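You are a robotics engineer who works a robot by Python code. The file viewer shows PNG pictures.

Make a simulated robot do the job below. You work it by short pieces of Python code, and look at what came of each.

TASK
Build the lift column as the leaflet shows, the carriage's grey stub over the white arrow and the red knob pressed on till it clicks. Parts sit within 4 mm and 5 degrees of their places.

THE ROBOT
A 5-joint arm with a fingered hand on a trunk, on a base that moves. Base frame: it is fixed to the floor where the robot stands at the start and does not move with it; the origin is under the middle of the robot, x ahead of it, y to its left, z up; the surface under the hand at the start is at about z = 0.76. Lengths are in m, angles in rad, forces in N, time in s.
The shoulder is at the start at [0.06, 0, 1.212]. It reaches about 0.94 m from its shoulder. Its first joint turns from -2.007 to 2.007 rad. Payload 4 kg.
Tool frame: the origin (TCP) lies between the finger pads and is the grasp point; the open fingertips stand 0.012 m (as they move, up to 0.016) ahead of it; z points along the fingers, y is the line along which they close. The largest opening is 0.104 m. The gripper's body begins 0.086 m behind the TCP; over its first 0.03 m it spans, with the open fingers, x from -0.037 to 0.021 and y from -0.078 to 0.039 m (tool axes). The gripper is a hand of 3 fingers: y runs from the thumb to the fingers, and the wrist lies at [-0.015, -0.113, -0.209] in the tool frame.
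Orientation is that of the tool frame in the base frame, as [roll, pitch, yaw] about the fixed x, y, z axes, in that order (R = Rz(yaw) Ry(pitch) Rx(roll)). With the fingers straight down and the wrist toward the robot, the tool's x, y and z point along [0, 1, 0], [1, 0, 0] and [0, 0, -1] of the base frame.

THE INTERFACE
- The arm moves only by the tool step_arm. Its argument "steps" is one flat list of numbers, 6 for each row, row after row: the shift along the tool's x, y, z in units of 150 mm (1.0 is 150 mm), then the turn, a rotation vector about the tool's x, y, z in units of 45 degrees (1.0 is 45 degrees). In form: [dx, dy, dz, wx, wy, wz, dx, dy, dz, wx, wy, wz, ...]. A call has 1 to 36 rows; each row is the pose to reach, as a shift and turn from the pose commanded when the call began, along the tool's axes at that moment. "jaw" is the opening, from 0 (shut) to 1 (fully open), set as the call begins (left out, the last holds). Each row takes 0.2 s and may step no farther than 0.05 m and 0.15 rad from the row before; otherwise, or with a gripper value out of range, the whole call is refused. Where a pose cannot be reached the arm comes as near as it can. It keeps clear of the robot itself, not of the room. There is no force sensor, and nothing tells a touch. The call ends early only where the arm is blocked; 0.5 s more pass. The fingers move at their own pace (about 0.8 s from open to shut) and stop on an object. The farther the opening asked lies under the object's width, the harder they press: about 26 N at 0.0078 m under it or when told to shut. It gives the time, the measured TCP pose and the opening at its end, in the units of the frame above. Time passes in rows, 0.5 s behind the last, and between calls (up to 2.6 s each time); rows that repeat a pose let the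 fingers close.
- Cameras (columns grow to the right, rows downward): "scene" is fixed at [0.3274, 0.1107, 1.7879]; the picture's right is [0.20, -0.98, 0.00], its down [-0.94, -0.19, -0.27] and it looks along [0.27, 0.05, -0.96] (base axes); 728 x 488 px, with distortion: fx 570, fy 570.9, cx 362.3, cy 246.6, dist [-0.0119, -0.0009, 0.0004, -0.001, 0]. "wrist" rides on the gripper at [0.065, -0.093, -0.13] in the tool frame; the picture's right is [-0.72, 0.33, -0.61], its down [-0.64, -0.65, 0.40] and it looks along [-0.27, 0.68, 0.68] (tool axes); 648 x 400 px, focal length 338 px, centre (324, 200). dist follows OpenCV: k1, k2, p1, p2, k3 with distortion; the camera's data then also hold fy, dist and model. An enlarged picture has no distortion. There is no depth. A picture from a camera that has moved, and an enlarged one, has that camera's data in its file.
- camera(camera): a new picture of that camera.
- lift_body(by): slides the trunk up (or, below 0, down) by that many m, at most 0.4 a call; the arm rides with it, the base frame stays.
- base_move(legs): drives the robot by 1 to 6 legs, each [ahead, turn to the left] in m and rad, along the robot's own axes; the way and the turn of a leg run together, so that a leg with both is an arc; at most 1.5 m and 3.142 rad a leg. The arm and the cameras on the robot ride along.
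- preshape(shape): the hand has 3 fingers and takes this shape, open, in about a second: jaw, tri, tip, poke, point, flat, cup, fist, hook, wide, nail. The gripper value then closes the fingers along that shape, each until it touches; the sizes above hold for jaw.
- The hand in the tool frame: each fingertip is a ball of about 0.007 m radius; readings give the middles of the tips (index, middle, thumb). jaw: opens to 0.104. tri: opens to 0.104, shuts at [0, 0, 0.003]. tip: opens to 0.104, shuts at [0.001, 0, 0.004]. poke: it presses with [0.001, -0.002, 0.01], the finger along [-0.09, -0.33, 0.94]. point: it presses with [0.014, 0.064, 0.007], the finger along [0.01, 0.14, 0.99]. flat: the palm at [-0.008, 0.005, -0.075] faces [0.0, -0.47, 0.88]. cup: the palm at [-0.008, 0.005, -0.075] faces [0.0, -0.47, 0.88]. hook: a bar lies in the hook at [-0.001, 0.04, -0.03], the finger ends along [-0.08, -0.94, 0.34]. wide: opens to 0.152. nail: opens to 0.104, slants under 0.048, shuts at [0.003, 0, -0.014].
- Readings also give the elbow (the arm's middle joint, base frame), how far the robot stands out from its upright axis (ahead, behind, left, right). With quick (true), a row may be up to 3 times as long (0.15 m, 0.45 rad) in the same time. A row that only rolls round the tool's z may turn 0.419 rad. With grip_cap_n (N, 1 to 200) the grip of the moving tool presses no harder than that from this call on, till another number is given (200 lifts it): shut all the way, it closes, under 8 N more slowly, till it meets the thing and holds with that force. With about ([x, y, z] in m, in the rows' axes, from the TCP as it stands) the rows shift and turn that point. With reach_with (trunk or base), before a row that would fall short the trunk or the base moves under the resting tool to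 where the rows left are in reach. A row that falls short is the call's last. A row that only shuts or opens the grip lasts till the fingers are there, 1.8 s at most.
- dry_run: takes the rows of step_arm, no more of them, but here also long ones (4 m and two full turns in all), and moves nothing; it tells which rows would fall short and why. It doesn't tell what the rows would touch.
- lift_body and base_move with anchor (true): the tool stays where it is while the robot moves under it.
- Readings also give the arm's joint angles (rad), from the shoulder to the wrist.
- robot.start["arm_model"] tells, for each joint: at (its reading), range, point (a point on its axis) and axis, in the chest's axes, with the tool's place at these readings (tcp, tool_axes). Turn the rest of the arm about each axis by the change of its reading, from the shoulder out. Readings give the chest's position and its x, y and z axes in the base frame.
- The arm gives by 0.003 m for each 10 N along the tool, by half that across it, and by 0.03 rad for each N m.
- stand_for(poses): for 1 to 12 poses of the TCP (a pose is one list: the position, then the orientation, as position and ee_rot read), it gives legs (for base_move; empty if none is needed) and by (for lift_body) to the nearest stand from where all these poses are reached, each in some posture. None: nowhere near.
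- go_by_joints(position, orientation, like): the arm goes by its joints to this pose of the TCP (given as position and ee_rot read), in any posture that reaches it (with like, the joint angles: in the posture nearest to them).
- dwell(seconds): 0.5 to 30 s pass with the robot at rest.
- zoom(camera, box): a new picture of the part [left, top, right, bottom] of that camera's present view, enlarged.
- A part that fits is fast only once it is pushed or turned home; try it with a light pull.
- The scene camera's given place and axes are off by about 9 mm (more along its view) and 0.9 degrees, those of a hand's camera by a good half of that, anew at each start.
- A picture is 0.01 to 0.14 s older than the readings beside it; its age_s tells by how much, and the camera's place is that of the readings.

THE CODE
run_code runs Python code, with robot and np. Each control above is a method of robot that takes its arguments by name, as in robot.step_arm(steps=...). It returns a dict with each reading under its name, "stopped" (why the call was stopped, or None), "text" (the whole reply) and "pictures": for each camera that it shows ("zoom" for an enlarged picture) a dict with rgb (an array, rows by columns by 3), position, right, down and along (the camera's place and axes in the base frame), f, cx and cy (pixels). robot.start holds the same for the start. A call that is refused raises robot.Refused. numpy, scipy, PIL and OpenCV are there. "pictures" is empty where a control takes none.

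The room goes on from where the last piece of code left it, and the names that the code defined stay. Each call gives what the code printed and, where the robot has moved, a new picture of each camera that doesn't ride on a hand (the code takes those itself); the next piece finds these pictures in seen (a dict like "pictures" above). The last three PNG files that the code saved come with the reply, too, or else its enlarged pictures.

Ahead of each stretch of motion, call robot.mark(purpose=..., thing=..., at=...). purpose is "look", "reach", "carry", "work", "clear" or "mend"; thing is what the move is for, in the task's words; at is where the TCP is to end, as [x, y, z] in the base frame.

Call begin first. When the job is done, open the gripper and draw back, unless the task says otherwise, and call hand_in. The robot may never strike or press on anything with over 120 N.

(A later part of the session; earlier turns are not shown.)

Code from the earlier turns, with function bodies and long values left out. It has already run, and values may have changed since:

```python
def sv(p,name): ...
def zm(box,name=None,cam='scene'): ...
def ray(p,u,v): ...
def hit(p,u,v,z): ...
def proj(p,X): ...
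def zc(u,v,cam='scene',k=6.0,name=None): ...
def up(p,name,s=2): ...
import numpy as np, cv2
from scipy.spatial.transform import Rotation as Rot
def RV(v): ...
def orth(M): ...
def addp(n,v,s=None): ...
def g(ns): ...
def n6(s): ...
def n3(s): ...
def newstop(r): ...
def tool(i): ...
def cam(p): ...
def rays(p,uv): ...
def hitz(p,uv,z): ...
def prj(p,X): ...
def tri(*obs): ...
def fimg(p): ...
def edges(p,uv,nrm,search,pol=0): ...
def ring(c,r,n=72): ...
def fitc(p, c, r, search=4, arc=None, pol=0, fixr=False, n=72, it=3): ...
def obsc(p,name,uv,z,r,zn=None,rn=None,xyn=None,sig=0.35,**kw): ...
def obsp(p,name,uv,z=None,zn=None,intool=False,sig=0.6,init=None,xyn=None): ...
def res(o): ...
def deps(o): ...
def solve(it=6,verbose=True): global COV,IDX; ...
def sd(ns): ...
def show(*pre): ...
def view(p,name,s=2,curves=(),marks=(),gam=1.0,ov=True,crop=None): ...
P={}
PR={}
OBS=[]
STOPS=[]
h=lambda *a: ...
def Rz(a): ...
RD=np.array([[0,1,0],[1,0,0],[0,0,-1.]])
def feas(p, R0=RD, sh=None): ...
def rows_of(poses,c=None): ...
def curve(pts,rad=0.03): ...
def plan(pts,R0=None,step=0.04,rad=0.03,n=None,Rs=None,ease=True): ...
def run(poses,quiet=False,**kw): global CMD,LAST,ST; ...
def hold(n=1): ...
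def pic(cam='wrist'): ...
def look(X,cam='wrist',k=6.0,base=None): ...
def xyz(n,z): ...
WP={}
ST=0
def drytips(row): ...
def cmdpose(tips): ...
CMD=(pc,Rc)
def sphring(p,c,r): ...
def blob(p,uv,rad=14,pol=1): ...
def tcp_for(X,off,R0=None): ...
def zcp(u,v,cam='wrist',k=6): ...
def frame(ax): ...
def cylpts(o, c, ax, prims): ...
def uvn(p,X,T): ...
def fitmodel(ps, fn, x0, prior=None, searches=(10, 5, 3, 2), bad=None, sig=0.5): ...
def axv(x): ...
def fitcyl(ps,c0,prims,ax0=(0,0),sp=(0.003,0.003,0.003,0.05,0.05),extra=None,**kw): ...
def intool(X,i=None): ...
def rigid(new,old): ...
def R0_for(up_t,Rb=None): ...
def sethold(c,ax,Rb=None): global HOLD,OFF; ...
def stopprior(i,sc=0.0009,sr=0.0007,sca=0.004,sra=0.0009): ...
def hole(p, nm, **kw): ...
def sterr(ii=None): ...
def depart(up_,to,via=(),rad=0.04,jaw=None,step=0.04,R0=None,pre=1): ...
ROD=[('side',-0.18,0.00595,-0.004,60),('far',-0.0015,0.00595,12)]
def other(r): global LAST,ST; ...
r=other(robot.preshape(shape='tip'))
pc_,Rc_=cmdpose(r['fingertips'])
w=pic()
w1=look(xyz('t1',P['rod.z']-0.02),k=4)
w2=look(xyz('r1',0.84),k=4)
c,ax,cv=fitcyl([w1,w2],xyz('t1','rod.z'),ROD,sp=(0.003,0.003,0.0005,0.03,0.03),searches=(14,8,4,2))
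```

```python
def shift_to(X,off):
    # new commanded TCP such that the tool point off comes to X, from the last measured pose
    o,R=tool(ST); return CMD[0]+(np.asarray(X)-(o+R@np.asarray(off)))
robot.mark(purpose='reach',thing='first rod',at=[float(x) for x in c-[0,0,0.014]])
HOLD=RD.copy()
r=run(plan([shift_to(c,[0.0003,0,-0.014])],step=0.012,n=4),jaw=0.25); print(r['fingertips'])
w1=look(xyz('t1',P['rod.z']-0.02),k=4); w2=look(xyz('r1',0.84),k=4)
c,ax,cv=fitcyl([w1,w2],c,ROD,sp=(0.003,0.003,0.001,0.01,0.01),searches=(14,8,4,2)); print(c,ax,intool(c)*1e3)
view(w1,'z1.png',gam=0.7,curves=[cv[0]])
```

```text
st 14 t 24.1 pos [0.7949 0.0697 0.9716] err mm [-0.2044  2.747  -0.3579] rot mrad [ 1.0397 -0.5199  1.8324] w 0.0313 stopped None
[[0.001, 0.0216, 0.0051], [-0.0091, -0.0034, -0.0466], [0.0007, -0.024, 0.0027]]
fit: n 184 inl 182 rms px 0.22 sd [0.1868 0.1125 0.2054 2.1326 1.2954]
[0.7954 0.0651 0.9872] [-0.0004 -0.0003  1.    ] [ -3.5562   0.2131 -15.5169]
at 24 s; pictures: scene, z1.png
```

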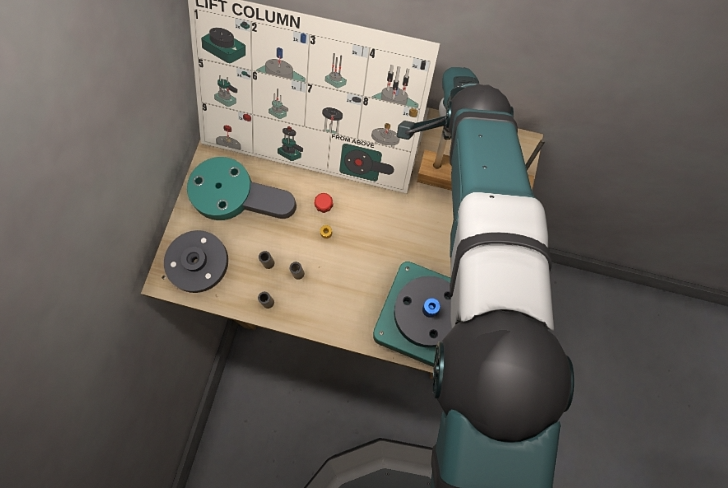

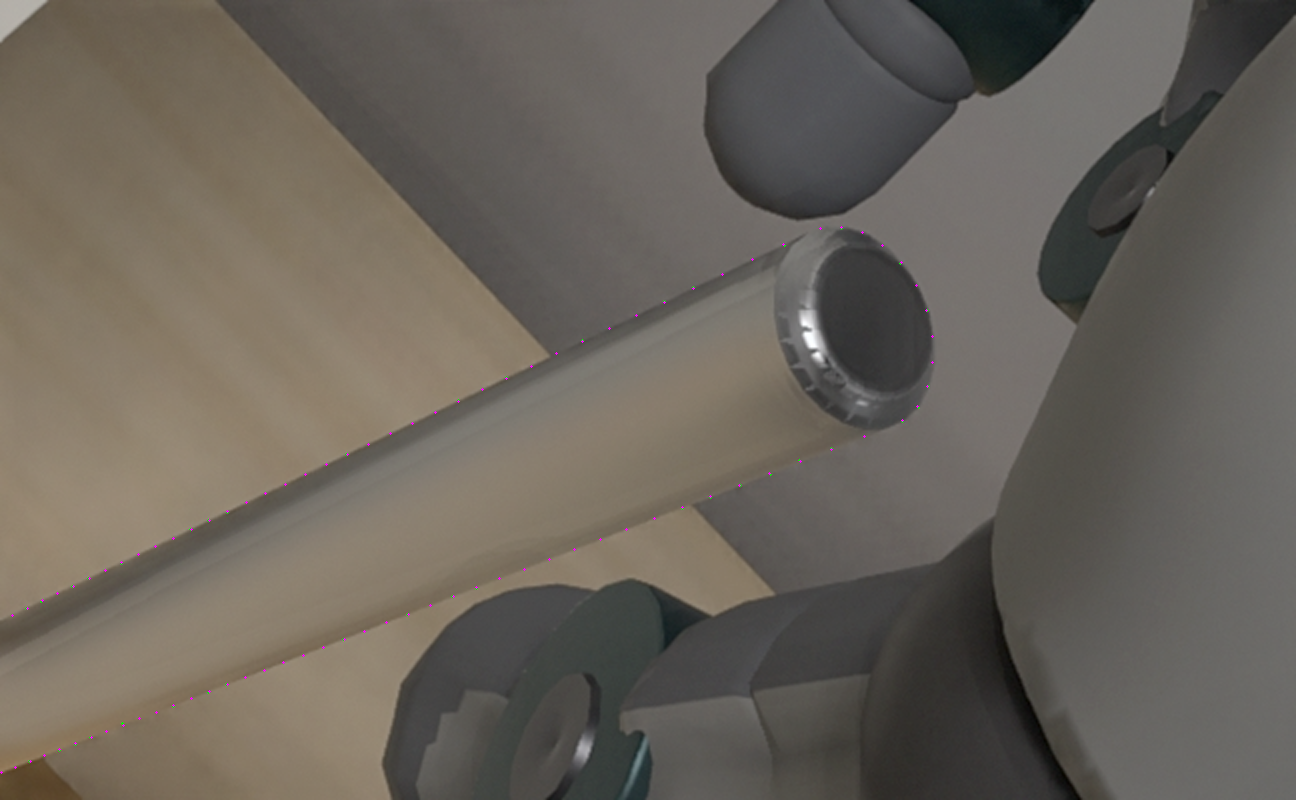

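```python
for i,s in enumerate(STOPS):
    cp,cR=s['cmd']; az=np.arctan2(cR[1,1],cR[0,1]); e=(s['p']-cp)@cR*1e3
    print(i,'cmd az %.4f'%az,'j',s['r']['joint angles'],'err tool',np.round(e,1),'rot',np.round(Rot.from_matrix(cR.T@s['R']).as_rotvec()*1e3,1),s['r']['chest position'],s['r']['elbow'])
```

```text
0 cmd az 0.6058 j [-0.616, 0.41, 0.0, 2.168, 0.0, -0.082, 0.014] err tool [ 0.4 -1.  -0.4] rot [ 0.4 -1.1 -1.4] [0.0, 0.0007, 1.212] [0.1961, 0.0967, 1.5061]
1 cmd az 0.2572 j [-0.257, 1.047, 0.0, 1.604, 0.0, -0.157, 0.002] err tool [-0.3  0.5 -0.3] rot [-0.6  0.  -0. ] [0.0, 0.0007, 1.2121] [0.3628, 0.0805, 1.3493]
2 cmd az 0.2588 j [-0.257, 1.206, 0.0, 1.494, 0.0, -0.206, 0.002] err tool [-0.4  2.  -0.4] rot [-0.6 -0.   1.6] [0.0001, 0.0006, 1.212] [0.3777, 0.0837, 1.2971]
3 cmd az 0.2588 j [-0.257, 1.206, 0.0, 1.496, 0.0, -0.208, 0.002] err tool [-0.4  1.9 -0.4] rot [-0.6 -0.   1.6] [0.0001, 0.0007, 1.212] [0.3777, 0.0837, 1.2971]
4 cmd az 0.0888 j [-0.089, 0.752, 0.0, 2.091, 0.0, -0.353, 0.003] err tool [-0.6 -0.3 -0.1] rot [-3.6  1.   0.6] [0.0002, 0.0006, 1.212] [0.315, 0.0245, 1.4367]
5 cmd az 0.0710 j [-0.07, 0.724, 0.0, 2.285, 0.0, -0.531, -0.002] err tool [0.  1.3 0.9] rot [ 5.9 -0.2 -0.2] [0.0001, 0.0007, 1.212] [0.3104, 0.0202, 1.4416]
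6 cmd az 0.0707 j [-0.07, 0.778, 0.0, 2.269, 0.0, -0.579, 0.0] err tool [1.4 0.4 0.5] rot [-4.1  3.8  1.6] [0.0001, 0.0006, 1.2121] [0.3239, 0.0181, 1.426]
7 cmd az 0.0707 j [-0.068, 0.78, 0.0, 2.271, 0.0, -0.579, -0.002] err tool [ 0.  -0.2  0.9] rot [-1.1  1.8 -0.5] [0.0001, 0.0006, 1.212] [0.3302, 0.017, 1.4289]
8 cmd az 0.0724 j [-0.073, 1.044, 0.0, 1.136, 0.0, 0.316, 0.0] err tool [0.8 0.6 2.8] rot [-0.6  1.   0.2] [0.0001, 0.0007, 1.212] [0.3714, 0.0228, 1.3482]
9 cmd az 0.0720 j [-0.072, 1.035, 0.0, 1.15, 0.0, 0.311, -0.002] err tool [-1.7 -0.5  1.8] rot [-2.6  1.  -0.2] [0.0001, 0.0006, 1.212] [0.3694, 0.0216, 1.3523]
10 cmd az 0.0720 j [-0.072, 1.035, 0.0, 1.15, 0.0, 0.309, -0.002] err tool [-1.7 -0.5  1.4] rot [-2.6  1.  -0.2] [0.0, 0.0006, 1.2121] [0.3694, 0.0216, 1.3523]
11 cmd az 0.0720 j [-0.072, 1.035, 0.0, 1.15, 0.0, 0.311, 0.0] err tool [-1.6 -0.6  1.9] rot [-2.6  1.  -0.2] [0.0001, 0.0006, 1.212] [0.3694, 0.0216, 1.3523]
12 cmd az 0.0720 j [-0.072, 0.974, 0.0, 1.159, 0.0, 0.361, 0.0] err tool [-0.3 -0.4  0.4] rot [-2.6  1.  -0.2] [0.0001, 0.0006, 1.212] [0.3603, 0.0239, 1.3697]
13 cmd az 0.0720 j [-0.072, 0.974, 0.0, 1.159, 0.0, 0.361, 0.0] err tool [-0.3 -0.4  0.4] rot [-2.6  1.  -0.2] [0.0001, 0.0006, 1.212] [0.3603, 0.0239, 1.3697]
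14 cmd az 0.0704 j [-0.072, 1.038, 0.0, 1.134, 0.0, 0.321, 0.0] err tool [ 2.8 -0.   0.4] rot [-0.6  1.  -1.8] [0.0001, 0.0006, 1.212] [0.3708, 0.0231, 1.3515]
at 24 s; pictures: none, as the robot has not moved
```

```python
seenp={}
for o in OBS:
    if o['p'] is not None and o['p']['cam']=='wrist': seenp[o['p']['stop']]=o['p']
seenp[ST]=w1; seenp[13]=w
for i,p in sorted(seenp.items()):
    s=STOPS[i]; cam(p); print(i,s['R'].T@(p['position']-s['p'])*1e3,Rot.from_matrix(s['R'].T@p['R0']).as_rotvec()*1e3)
AM=robot.start['arm_model']
def fk(q):
    p=np.array(AM['tcp']);R=np.array(AM['tool_axes']).T
    for k in (6,5,3,1,0):
        ax_=np.array(AM['axis'][k]); Q=RV(ax_/np.linalg.norm(ax_)*(q[k]-AM['at'][k])); c_=np.array(AM['point'][k]); p=c_+Q@(p-c_); R=Q@R
    return p,R
for i,s in enumerate(STOPS):
    p,R=fk(s['r']['joint angles']); p=p+[0,0.0007,1.212]
    print(i,'fk-read',(p-s['p'])*1e3,'fk-cmd',(p-s['cmd'][0])*1e3,'rot fk-read',Rot.from_matrix(R@s['R'].T).as_rotvec()*1e3)
```

```text
0 [  63.5509  -92.6911 -129.8034] [-676.7028  836.1337 2345.4899]
1 [  65.587   -93.2091 -127.6553] [-679.7157  839.2384 2346.4243]
2 [  64.8846  -93.2897 -128.9553] [-679.5168  837.4521 2344.6519]
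4 [  66.1275  -93.0819 -130.4692] [-678.1736  836.915  2347.2303]
5 [  65.6497  -93.999  -130.7092] [-678.8625  837.2398 2345.1189]
8 [  64.8352  -94.7024 -129.1914] [-678.8709  834.7016 2344.7435]
13 [  66.0378  -94.4609 -127.8794] [-680.9007  833.6423 2342.4367]
14 [  63.0396  -93.4281 -130.1924] [-680.9628  836.9291 2343.7598]
0 fk-read [ 1.377   0.6299 -0.1872] fk-cmd [0.3525 0.3639 0.1712] rot fk-read [ 1.5517  0.4755 -2.3292]
1 fk-read [-0.0557  0.8402 -0.0149] fk-cmd [0.536  0.7358 0.2851] rot fk-read [ 1.6406 -0.9037 -1.7399]
2 fk-read [-0.5458 -0.1605  0.2258] fk-cmd [ 1.5249 -0.0448  0.6258] rot fk-read [ 1.6406 -0.9037 -1.7399]
3 fk-read [-1.0355 -0.3154 -0.1443] fk-cmd [ 0.9352 -0.1998  0.2557] rot fk-read [ 1.6406 -0.9037 -1.7399]
4 fk-read [0.1841 1.4362 1.216 ] fk-cmd [-0.097   0.799   1.3185] rot fk-read [ 1.1697 -2.1618 -1.5326]
5 fk-read [-1.2061  1.1521  0.6997] fk-cmd [ 0.0676  1.2525 -0.2098] rot fk-read [ 1.012  -1.1845  0.4336]
6 fk-read [0.4658 0.0862 0.9877] fk-cmd [0.8074 1.494  0.5429] rot fk-read [-1.7515 -1.3796  0.8551]
7 fk-read [-0.7491  0.3872  0.1834] fk-cmd [-0.9075  0.395  -0.7614] rot fk-read [-1.0641 -0.329  -1.5754]
8 fk-read [-0.7321  0.1889  0.1697] fk-cmd [-0.2151  1.0273 -2.6343] rot fk-read [-0.8945  0.6819  0.8563]
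9 fk-read [0.0997 2.229  0.3958] fk-cmd [-0.3103  0.5112 -1.4082] rot fk-read [-2.2408  2.5895  1.4532]
10 fk-read [0.5169 2.259  0.2232] fk-cmd [ 0.1069  0.5413 -1.1808] rot fk-read [-2.0983  0.5946  1.4509]
11 fk-read [0.2187 2.2011 0.514 ] fk-cmd [-0.2913  0.5834 -1.39  ] rot fk-read [-1.0383  2.6773 -0.1426]
12 fk-read [-0.0276  0.8858 -0.652 ] fk-cmd [-0.4375  0.568  -1.056 ] rot fk-read [-0.8942  0.6825 -0.1437]
13 fk-read [-0.0276  0.8858 -0.652 ] fk-cmd [-0.4375  0.568  -1.056 ] rot fk-read [-0.8942  0.6825 -0.1437]
14 fk-read [ 1.0937 -0.863   1.9844] fk-cmd [0.8893 1.884  1.6265] rot fk-read [-0.6781 -2.3097 -0.1454]
at 24 s; pictures: none, as the robot has not moved
```

```python
MT=np.mean([STOPS[i]['R'].T@(p['position']-STOPS[i]['p']) for i,p in seenp.items()],0)
MR=orth(np.mean([STOPS[i]['R'].T@p['R0'] for i,p in seenp.items()],0)); print(MT,MR)
def frompic(i,p,sp=0.0003,sr=0.0004):
    s=STOPS[i]; s.setdefault('pr',s['p'].copy()); s.setdefault('Rr',s['R'].copy())
    Rc=orth(np.stack([p['right'],p['down'],p['along']],1)); s['R']=Rc@MR.T; s['p']=np.array(p['position'])-s['R']@MT
    for k,n in enumerate(n6('st%d'%i)): PR[n]=(0.,sp if k<3 else sr); P[n]=0.
for sp,sr in [(0.001,0.0015),(0.0002,0.0003)]:
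    for i,p in seenp.items(): frompic(i,p,sp,sr)
    solve(); print('total chi2',sum(float(res(o)@res(o)) for o in OBS))
    for i in sorted(seenp): print(i,g(n6('st%d'%i))*1e3,'pic-cmd',(STOPS[i]['p']-STOPS[i]['cmd'][0])*1e3,Rot.from_matrix(STOPS[i]['R']@STOPS[i]['cmd'][1].T).as_rotvec()*1e3)
```

```text
[ 0.065  -0.0936 -0.1294] [[-0.7189 -0.6409 -0.2692]
 [ 0.3258 -0.6527  0.684 ]
 [-0.6141  0.404   0.678 ]]
chi [('cB', 'w0', 4.4), ('cC', 's0', 4.3), ('s3', 'w0', 3.8), ('bush', 's0', 3.5), ('scr', 's0', 3.5), ('scr', 'w0', 3.2), ('blue', 'w2', 3.7)]
scene [-1.1808  1.6775  1.517  14.1673 -7.1763 23.4413] +- [1.2162 1.323  1.878  0.9479 1.0208 2.4448]
wrist [ 2.7036 -0.5759  4.9469  4.8647  2.1193 -8.1261] +- [0.4204 0.5041 2.0562 1.7929 1.3887 1.8544]
total chi2 288.1301706794274
0 [-0.1731  0.7944 -0.5441  0.7157  0.3524 -2.1036] pic-cmd [ 0.3179 -0.7372  0.605 ] [-0.3953  1.3096  2.0573]
1 [-0.0356  0.0279  1.0636 -0.3991  2.0044  0.8129] pic-cmd [ 0.9738  0.6344 -1.2842] [ 1.7272 -2.2403 -1.5412]
2 [-1.0618 -0.3445  0.1399 -0.3724 -2.5385 -0.0016] pic-cmd [2.4992 0.1507 0.0725] [ 0.2957 -1.3149 -1.4623]
4 [ 0.0615 -0.2185 -0.6198 -0.6092  0.3578  0.5416] pic-cmd [0.0206 0.6305 1.1009] [ 2.9674 -3.2519 -2.1464]
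5 [-0.115  -0.1996 -0.9521  0.7036  0.0796  0.2279] pic-cmd [0.8607 0.8215 0.4436] [-0.123   5.4858  0.2409]
8 [ 1.3851 -0.1061  0.9116 -0.2887 -0.1257  0.9341] pic-cmd [-0.716   0.605  -3.0727] [0.5096 0.8394 0.2156]
13 [0. 0. 0. 0. 0. 0.] pic-cmd [-1.411   0.4636 -1.8376] [-1.8151 -1.2006  1.7965]
14 [0. 0. 0. 0. 0. 0.] pic-cmd [0.2459 0.693  0.6424] [-0.3201 -1.4133  2.1286]
chi [('cB', 'w0', 4.7), ('cC', 's0', 4.5), ('s3', 'w0', 3.5), ('bush', 's0', 3.4), ('scr', 's0', 4.2), ('scr', 'w0', 3.9), ('s3', 's1', 3.1), ('blue', 'w2', 6.8), ('GC', 's4', 3.3)]
scene [-1.2518  1.9035  3.2266 14.786  -7.296  23.1401] +- [0.6621 0.8084 0.8129 0.6673 0.607  0.7401]
wrist [ 2.5988 -0.8493  5.6324  4.6939  2.0038 -7.9144] +- [0.3601 0.3556 0.8638 0.6394 0.5548 0.5888]
total chi2 381.3335477251057
0 [ 0.0365  0.2712 -0.4213  0.5491 -0.0657 -0.8292] pic-cmd [ 0.3179 -0.7372  0.605 ] [-0.3953  1.3096  2.0573]
1 [-0.1024  0.0291  1.01   -0.2225  0.2026  0.3675] pic-cmd [ 0.9738  0.6344 -1.2842] [ 1.7272 -2.2403 -1.5412]
2 [-0.6997 -0.4218 -0.1253 -0.0187 -0.1131  0.0001] pic-cmd [2.4992 0.1507 0.0725] [ 0.2957 -1.3149 -1.4623]
4 [ 0.0387 -0.0025 -0.4375 -0.3667  0.2868  0.3653] pic-cmd [0.0206 0.6305 1.1009] [ 2.9674 -3.2519 -2.1464]
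5 [-0.1409  0.1179 -0.5806  0.0526  0.1802  0.1927] pic-cmd [0.8607 0.8215 0.4436] [-0.123   5.4858  0.2409]
8 [ 0.8703  0.0042  0.5557  0.0763 -0.2674 -0.0802] pic-cmd [-0.716   0.605  -3.0727] [0.5096 0.8394 0.2156]
13 [0. 0. 0. 0. 0. 0.] pic-cmd [-1.411   0.4636 -1.8376] [-1.8151 -1.2006  1.7965]
14 [0. 0. 0. 0. 0. 0.] pic-cmd [0.2459 0.693  0.6424] [-0.3201 -1.4133  2.1286]
at 24 s; pictures: none, as the robot has not moved
```

```python
lib4=r'''
CHEST=np.array([0,0.0006,1.212]); CHR=np.eye(3)
def fuse(i,free=True):
    s=STOPS[i]; r=s['r']; ps=[np.array(r['position'])]; Rs=[Rot.from_euler('xyz',r['ee_rot']).as_matrix()]; wp=[1/0.8**2]; wr=[1/1.2**2]
    p,R=fk(r['joint angles']); Rc=orth(np.array(r['chest axes']).T)
    ps.append(np.array(r['chest position'])+Rc@(p+FKB)); Rs.append(Rc@R); wp.append(1/0.7**2); wr.append(1/1.2**2)
    if 'pic' in s:
        q=s['pic']; R=orth(np.stack([q['right'],q['down'],q['along']],1))@MR.T; ps.append(np.array(q['position'])-R@MT); Rs.append(R); wp.append(1/0.85**2); wr.append(1/1.2**2)
    if free and np.linalg.norm(s['cmd'][0]-ps[0])<0.004: ps.append(s['cmd'][0]); Rs.append(s['cmd'][1]); wp.append(1/1.0**2); wr.append(1/3.5**2)
    s['p']=np.average(ps,0,wp); s['R']=orth(np.average(Rs,0,wr))
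    for k,n in enumerate(n6('st%d'%i)): PR[n]=(0.,0.0005 if k<3 else 0.0008); P[n]=0.
FKB=np.array([0,-0.0006,-0.0002])
def cam(p):
    d=g(n6(p['cam']))
    if p['cam']=='wrist':
        o,R=tool(p['stop']); o=o+R@MT; R=R@MR
    else:
        if 'R0' not in p: p['R0']=orth(np.stack([p['right'],p['down'],p['along']],1))
        R=p['R0']; o=np.array(p['position'],float)
    return o+R@d[:3],R@RV(d[3:])
def stop(r,quiet=False):
    global LAST,ST
    LAST=r; ST=newstop(r); s=STOPS[ST]; s['cmd']=CMD; WP.clear(); WP.update(pic()); s['pic']={k:v for k,v in WP.items() if k!='rgb'}; fuse(ST)
    if not quiet or r['stopped']:
        print('st',ST,'t',r['clock'],'pos',s['p'],'err mm',np.round((s['p']-CMD[0])*1e3,1),'rot mrad',np.round(Rot.from_matrix(s['R']@CMD[1].T).as_rotvec()*1e3,1),'w',r['width'],'stopped',r['stopped'])
        if r['stopped'] or 'short' in r['text']: print(r['text'])
    return r
def run(poses,quiet=False,**kw):
    global CMD
    r=robot.step_arm(steps=rows_of(poses),**kw); CMD=(poses[-1][0].copy(),poses[-1][1].copy()); return stop(r,quiet)
def sterr(ii=None):
    for i in (range(len(STOPS)) if ii is None else ii): print(i,'vs cmd',np.round((tool(i)[0]-STOPS[i]['cmd'][0])*1e3,1),np.round(Rot.from_matrix(tool(i)[1]@STOPS[i]['cmd'][1].T).as_rotvec()*1e3,1),'vs fused',np.round(g(n6('st%d'%i))*1e3,1))
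'''
open('lib4.py','w').write(lib4); exec(lib4)
for i,p in seenp.items(): STOPS[i]['pic']={k:v for k,v in p.items() if k in('position','right','down','along')}
for i in range(len(STOPS)): fuse(i)
# index fingertip in the pinch shape as one more mark on the hand
solve(); print('total chi2',sum(float(res(o)@res(o)) for o in OBS)); sterr(sorted(seenp)); show('T','D','H','disk.z','t1','t2','t3','rod','r1')
c,ax,cv=fitcyl([w1,w2],c,ROD,sp=(0.003,0.003,0.001,0.01,0.01),searches=(14,8,4,2)); print(c,ax,intool(c)*1e3)
o,R=tool(ST); tips=np.array([[0.0007,0.022,0.004],[0.0003,-0.0235,0.0027]])@R.T+o
wf=look(tips.mean(0),k=3.3); view(wf,'z1.png',gam=0.7,curves=[sphring(wf,t,0.007) for t in tips])
```

```text
chi [('cB', 'w0', 4.4), ('cC', 's0', 4.4), ('s3', 'w0', 3.8), ('bush', 's0', 3.4), ('scr', 's0', 3.6), ('scr', 'w0', 3.3), ('blue', 'w2', 4.6)]
scene [-0.8886  2.2883  1.3317 14.4451 -7.378  22.9365] +- [0.9058 1.1065 1.3641 0.8587 0.8115 1.487 ]
wrist [ 2.834  -0.5835  4.7308  5.0763  1.2927 -8.1734] +- [0.385  0.4182 1.5179 1.1626 0.9348 1.1506]
total chi2 300.3577636315175
0 vs cmd [-0.2 -0.2  0.1] [ 0.1  0.7 -0. ] vs fused [-0.1  0.1 -0.1  0.5  0.4 -0.8]
1 vs cmd [ 0.7  0.5 -0.1] [ 1.  -0.8 -0.7] vs fused [ 0.1  0.3  0.1 -0.2  0.6  0.4]
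2 vs cmd [ 1.3 -0.4  0.3] [ 0.3 -2.  -2. ] vs fused [-0.4 -0.2  0.  -0.3 -0.9 -0. ]
4 vs cmd [-0.1  0.1  0.5] [ 2.  -3.6 -1.6] vs fused [-0.1  0.1 -0.1 -0.1  0.3  0. ]
5 vs cmd [ 0.6  0.3 -0.4] [0.1 5.  0.5] vs fused [-0.  -0.1 -0.2  0.3 -0.2  0.1]
8 vs cmd [ 0.4  0.3 -2.2] [0.2 0.2 0.7] vs fused [ 0.5 -0.2  0.3 -0.3 -0.   0.5]
13 vs cmd [-0.6 -0.  -1. ] [-0.1 -1.7  0.7] vs fused [0. 0. 0. 0. 0. 0.]
14 vs cmd [0.3 1.3 0.5] [ 0.3 -1.5  1.8] vs fused [0. 0. 0. 0. 0. 0.]
D.th 1.8(1.1); D.x 511.5(1.0); D.y 44.5(0.5); HA.x 520.1(1.0); HA.y 83.5(0.5); HB.x 541.2(1.0); HB.y 17.5(0.5); HC.x 473.5(1.0); HC.y 32.3(0.5); T 761.4(1.2); disk.z 849.2(1.2); r1.x 794.8(1.0); r1.y 67.2(0.7); rod.z 985.4(1.2); t1.x 795.4(1.1); t1.y 67.0(0.7); t2.x 791.3(1.1); t2.y 17.1(0.7); t3.x 787.1(1.1); t3.y -32.5(0.7)
fit: n 184 inl 182 rms px 0.22 sd [0.1856 0.111  0.2038 2.1311 1.287 ]
[0.7947 0.0678 0.9868] [-0.0015 -0.0005  1.    ] [ -0.3681  -0.7339 -14.3429]
at 24 s; pictures: z1.png
```

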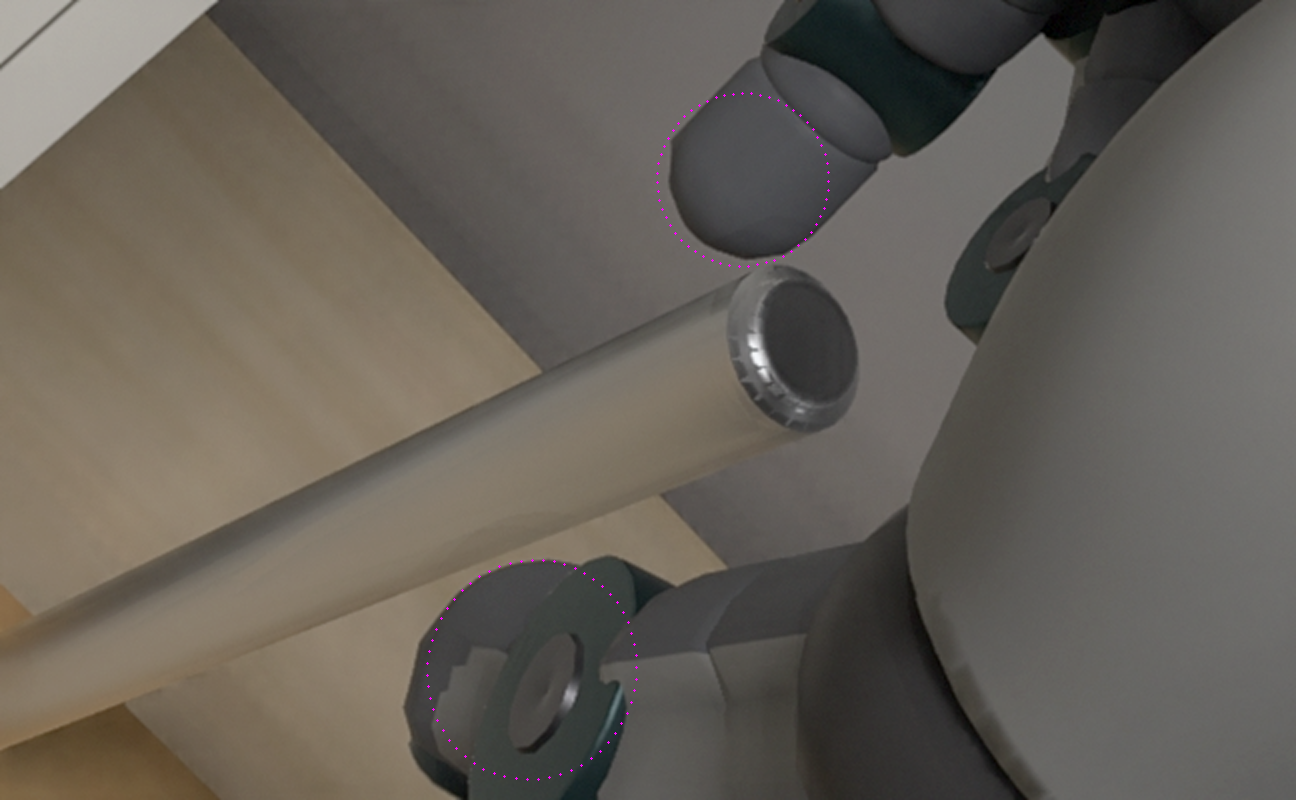

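```python
r=run(hold(1),jaw=0.0,grip_cap_n=18); print(r['fingertips'])
w1=look(xyz('t1',P['rod.z']-0.02),k=4); w2=look(xyz('r1',0.84),k=4)
c,ax,cv=fitcyl([w1,w2],c,ROD,sp=(0.003,0.003,0.001,0.01,0.01),searches=(14,8,4,2)); print(c,ax,intool(c)*1e3)
view(w1,'z1.png',gam=0.7,curves=[cv[0]]); view(w2,'z2.png',curves=[cv[1]])
```

```text
st 15 t 26.5 pos [0.7954 0.0682 0.9722] err mm [0.3 1.3 0.2] rot mrad [ 0.3 -2.3  1.8] w 0.0069 stopped None
[[0.0005, 0.0099, 0.0038], [-0.0094, -0.0025, -0.0581], [0.0016, -0.0107, 0.0034]]
fit: n 169 inl 162 rms px 0.24 sd [0.2389 0.14   0.2582 2.5306 1.519 ]
[0.7952 0.067  0.9865] [ 0.0063 -0.0073  1.    ] [ -1.2429  -0.1861 -14.3398]
at 26 s; pictures: scene, z1.png, z2.png
```

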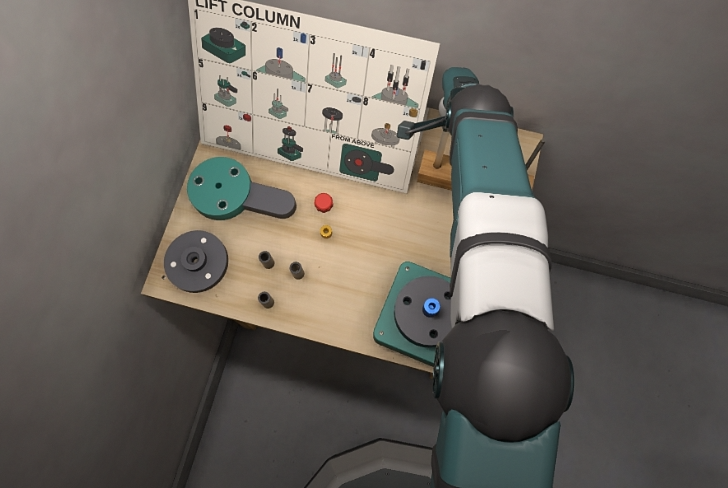

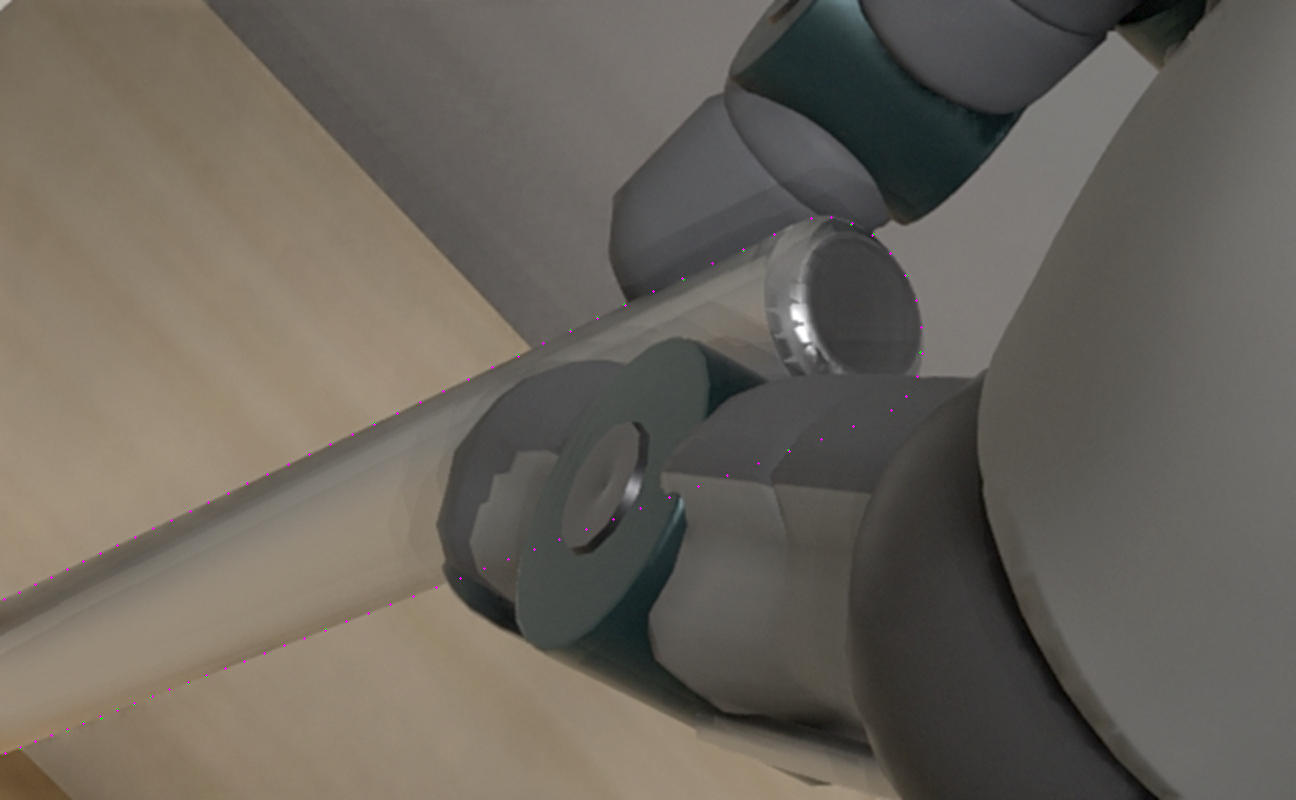

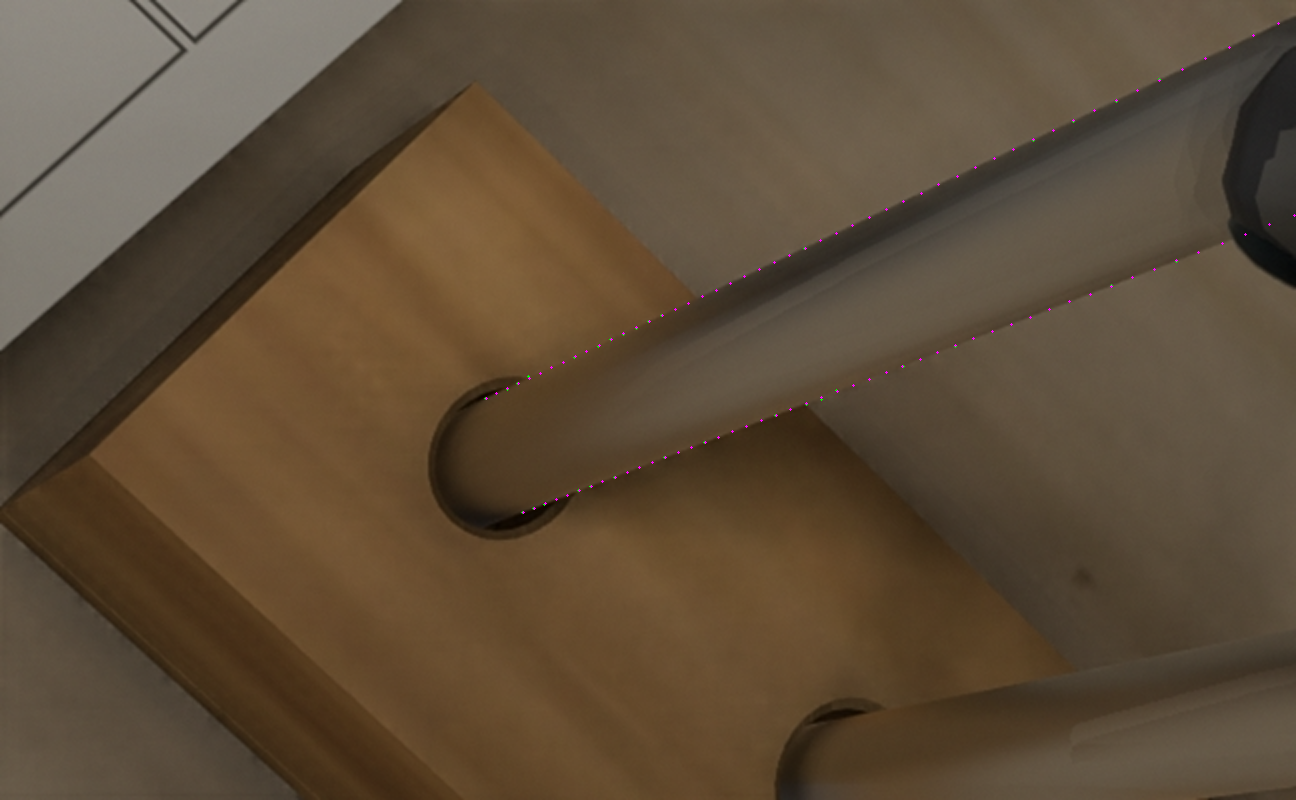

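```python
RTOP=intool(c); drop=tool(ST)[0][2]-P['T']
tg=tcp_for(xyz('HC',P['disk.z']+0.010+drop),[RTOP[0],RTOP[1],0])
robot.mark(purpose='carry',thing='first rod',at=[float(x) for x in tg-[0,0,0.048]])
pp=plan([CMD[0]+[0,0,0.045]],n=3,ease=False); c0=CMD; CMD=pp[-1]
pp+=plan([CMD[0]+[0,0,0.03],tg+[0.13,0.012,0.045],tg+[0,0,0.045],tg],rad=[0.03,0.06,0.02],step=0.035)[0:]; CMD=c0
print(len(pp),robot.dry_run(steps=rows_of(pp))['text'])
r=run(pp); print(r['fingertips'])
up(WP,'w.png')
o,R=tool(ST); w1=look(o+[0,0,-0.015],k=4); w2=look(xyz('HC',P['disk.z']+0.03),k=6)
view(w1,'z1.png',gam=0.7); view(w2,'z2.png',gam=0.7,curves=[ring(xyz('HC','disk.z'),0.0077)])
```

```text
17 every row is in reach
fingertips at the last pose, as now bent (base frame): [[0.484, 0.035, 1.066], [0.471, 0.024, 1.128], [0.463, 0.035, 1.067]]
st 16 t 30.3 pos [0.4741 0.0337 1.0696] err mm [ 0.5  0.2 -0.4] rot mrad [-1.2 -0.3  2.1] w 0.0 stopped None
[[0.0009, 0.0041, 0.0034], [-0.0092, -0.0021, -0.0592], [-0.0021, -0.0042, 0.0022]]
at 31 s; pictures: scene, w.png, z1.png, z2.png
```

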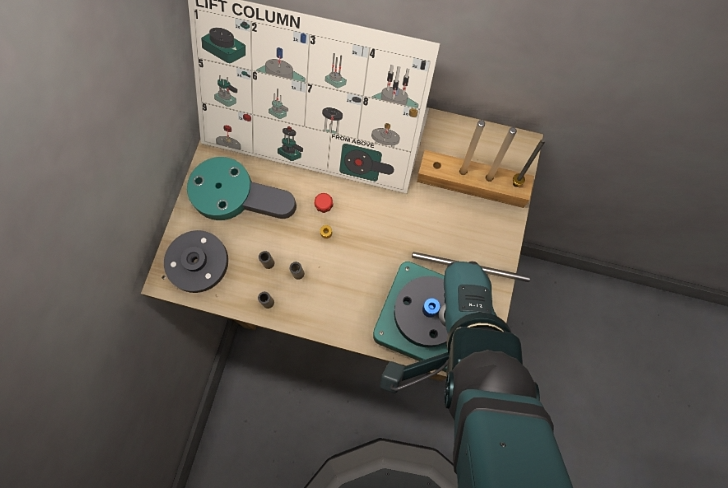

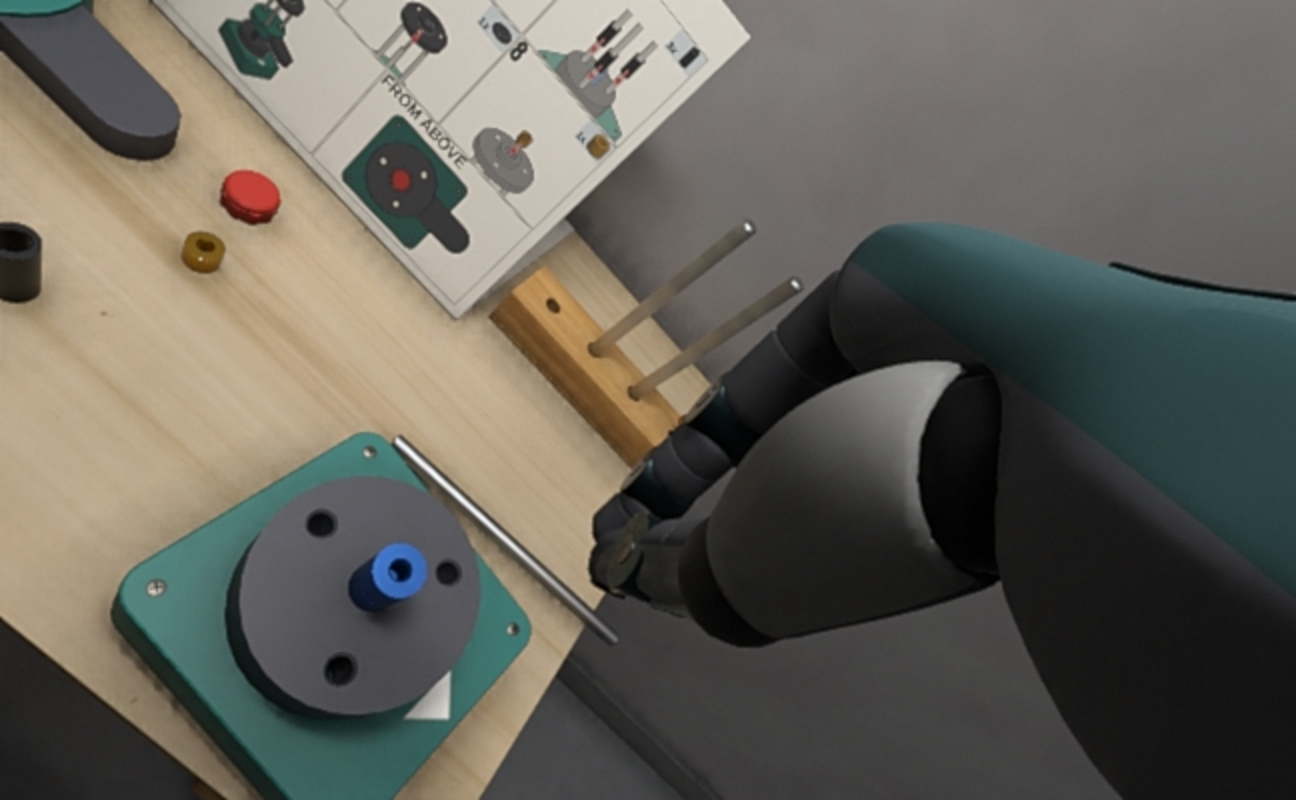

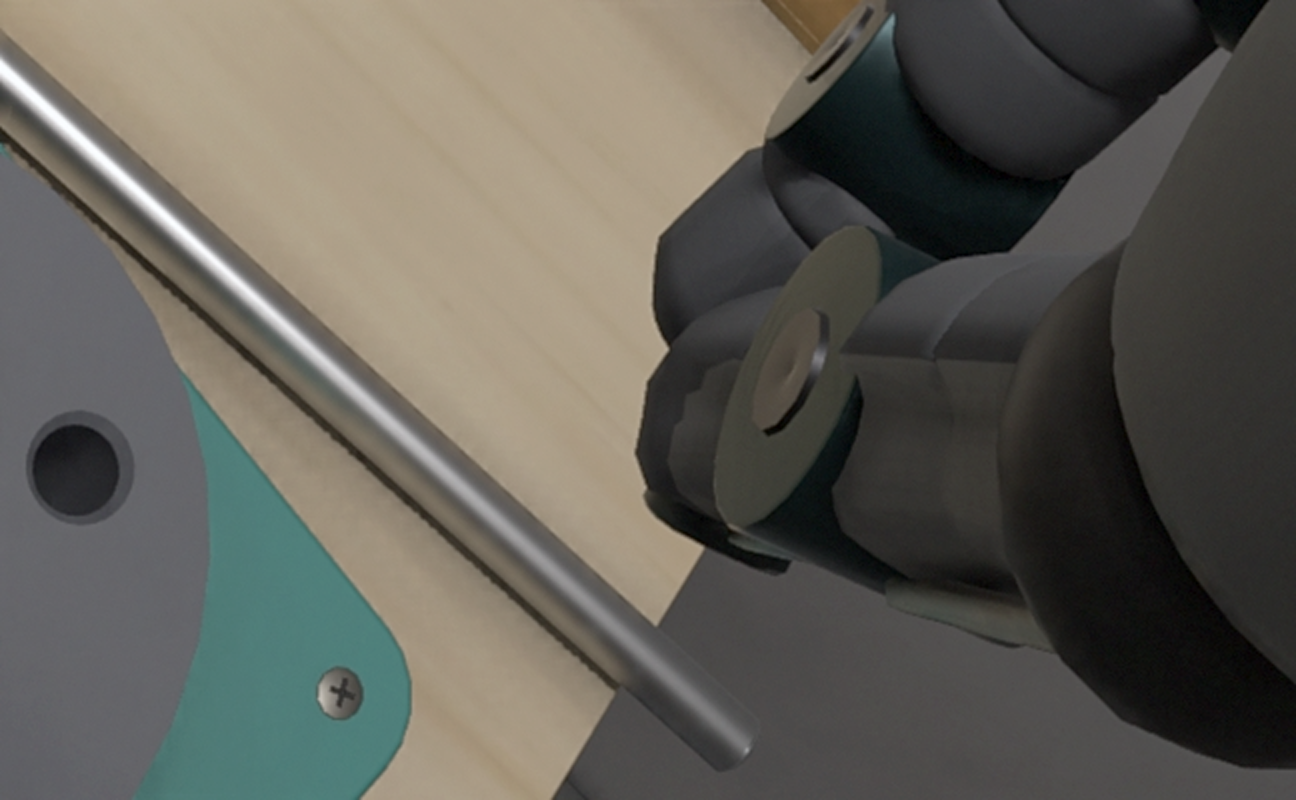

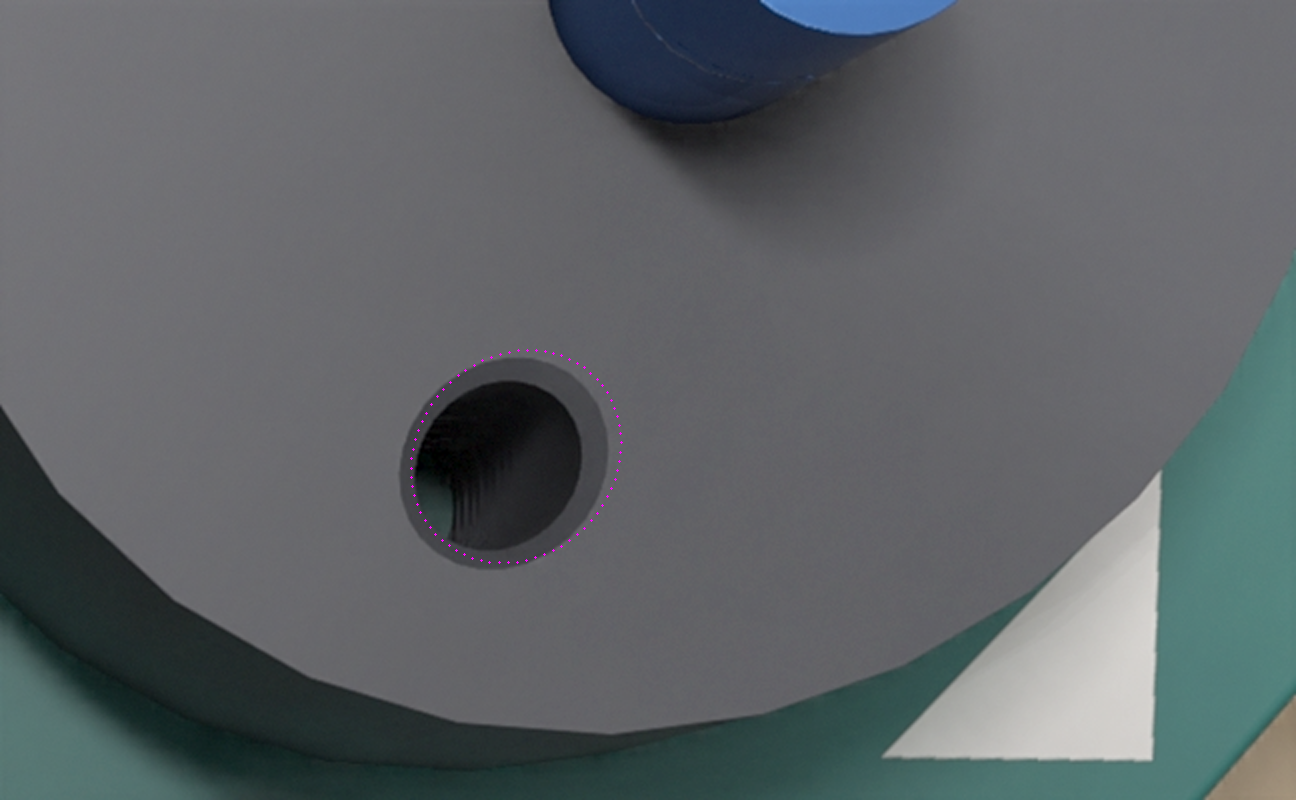

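```python
sa=zcp(440,262,'scene'); sb=zcp(500,280,'scene'); wa=zcp(215,235,k=5); wb=zcp(295,305,k=5)
for nm in ('HA','HB','HC'): hole(look(xyz(nm,'disk.z'),k=6),nm)
solve(); show('T','D','H','disk.z')
up(sa,'z1.png');up(sb,'z2.png');up(wa,'z3.png')
```

```text
HA       wrist [0.5192 0.0839 0.8492] r 7.70 rms 0.43 n 72 1.00
HB       wrist [0.5402 0.0179 0.8492] r 7.70 rms 0.39 n 72 1.00
HC       wrist [0.4726 0.0327 0.8492] r 7.70 rms 0.45 n 72 1.00
chi [('cB', 'w0', 4.4), ('cC', 's0', 4.4), ('s3', 'w0', 3.7), ('bush', 's0', 3.4), ('scr', 's0', 3.6), ('scr', 'w0', 3.3), ('blue', 'w2', 4.6)]
scene [-1.1327  2.5198  1.543  14.7446 -7.1273 23.6259] +- [0.889  1.0545 1.267  0.8358 0.7688 1.3353]
wrist [ 2.7503 -0.5957  4.9823  4.9482  1.8188 -7.7143] +- [0.38   0.4157 1.4069 1.0672 0.8317 1.0536]
D.th 1.8(1.1); D.x 511.6(0.9); D.y 44.5(0.5); HA.x 520.1(0.9); HA.y 83.6(0.5); HB.x 541.2(0.9); HB.y 17.6(0.5); HC.x 473.5(0.9); HC.y 32.4(0.5); T 761.2(1.2); disk.z 849.0(1.1)
at 31 s; pictures: z1.png, z2.png, z3.png
```

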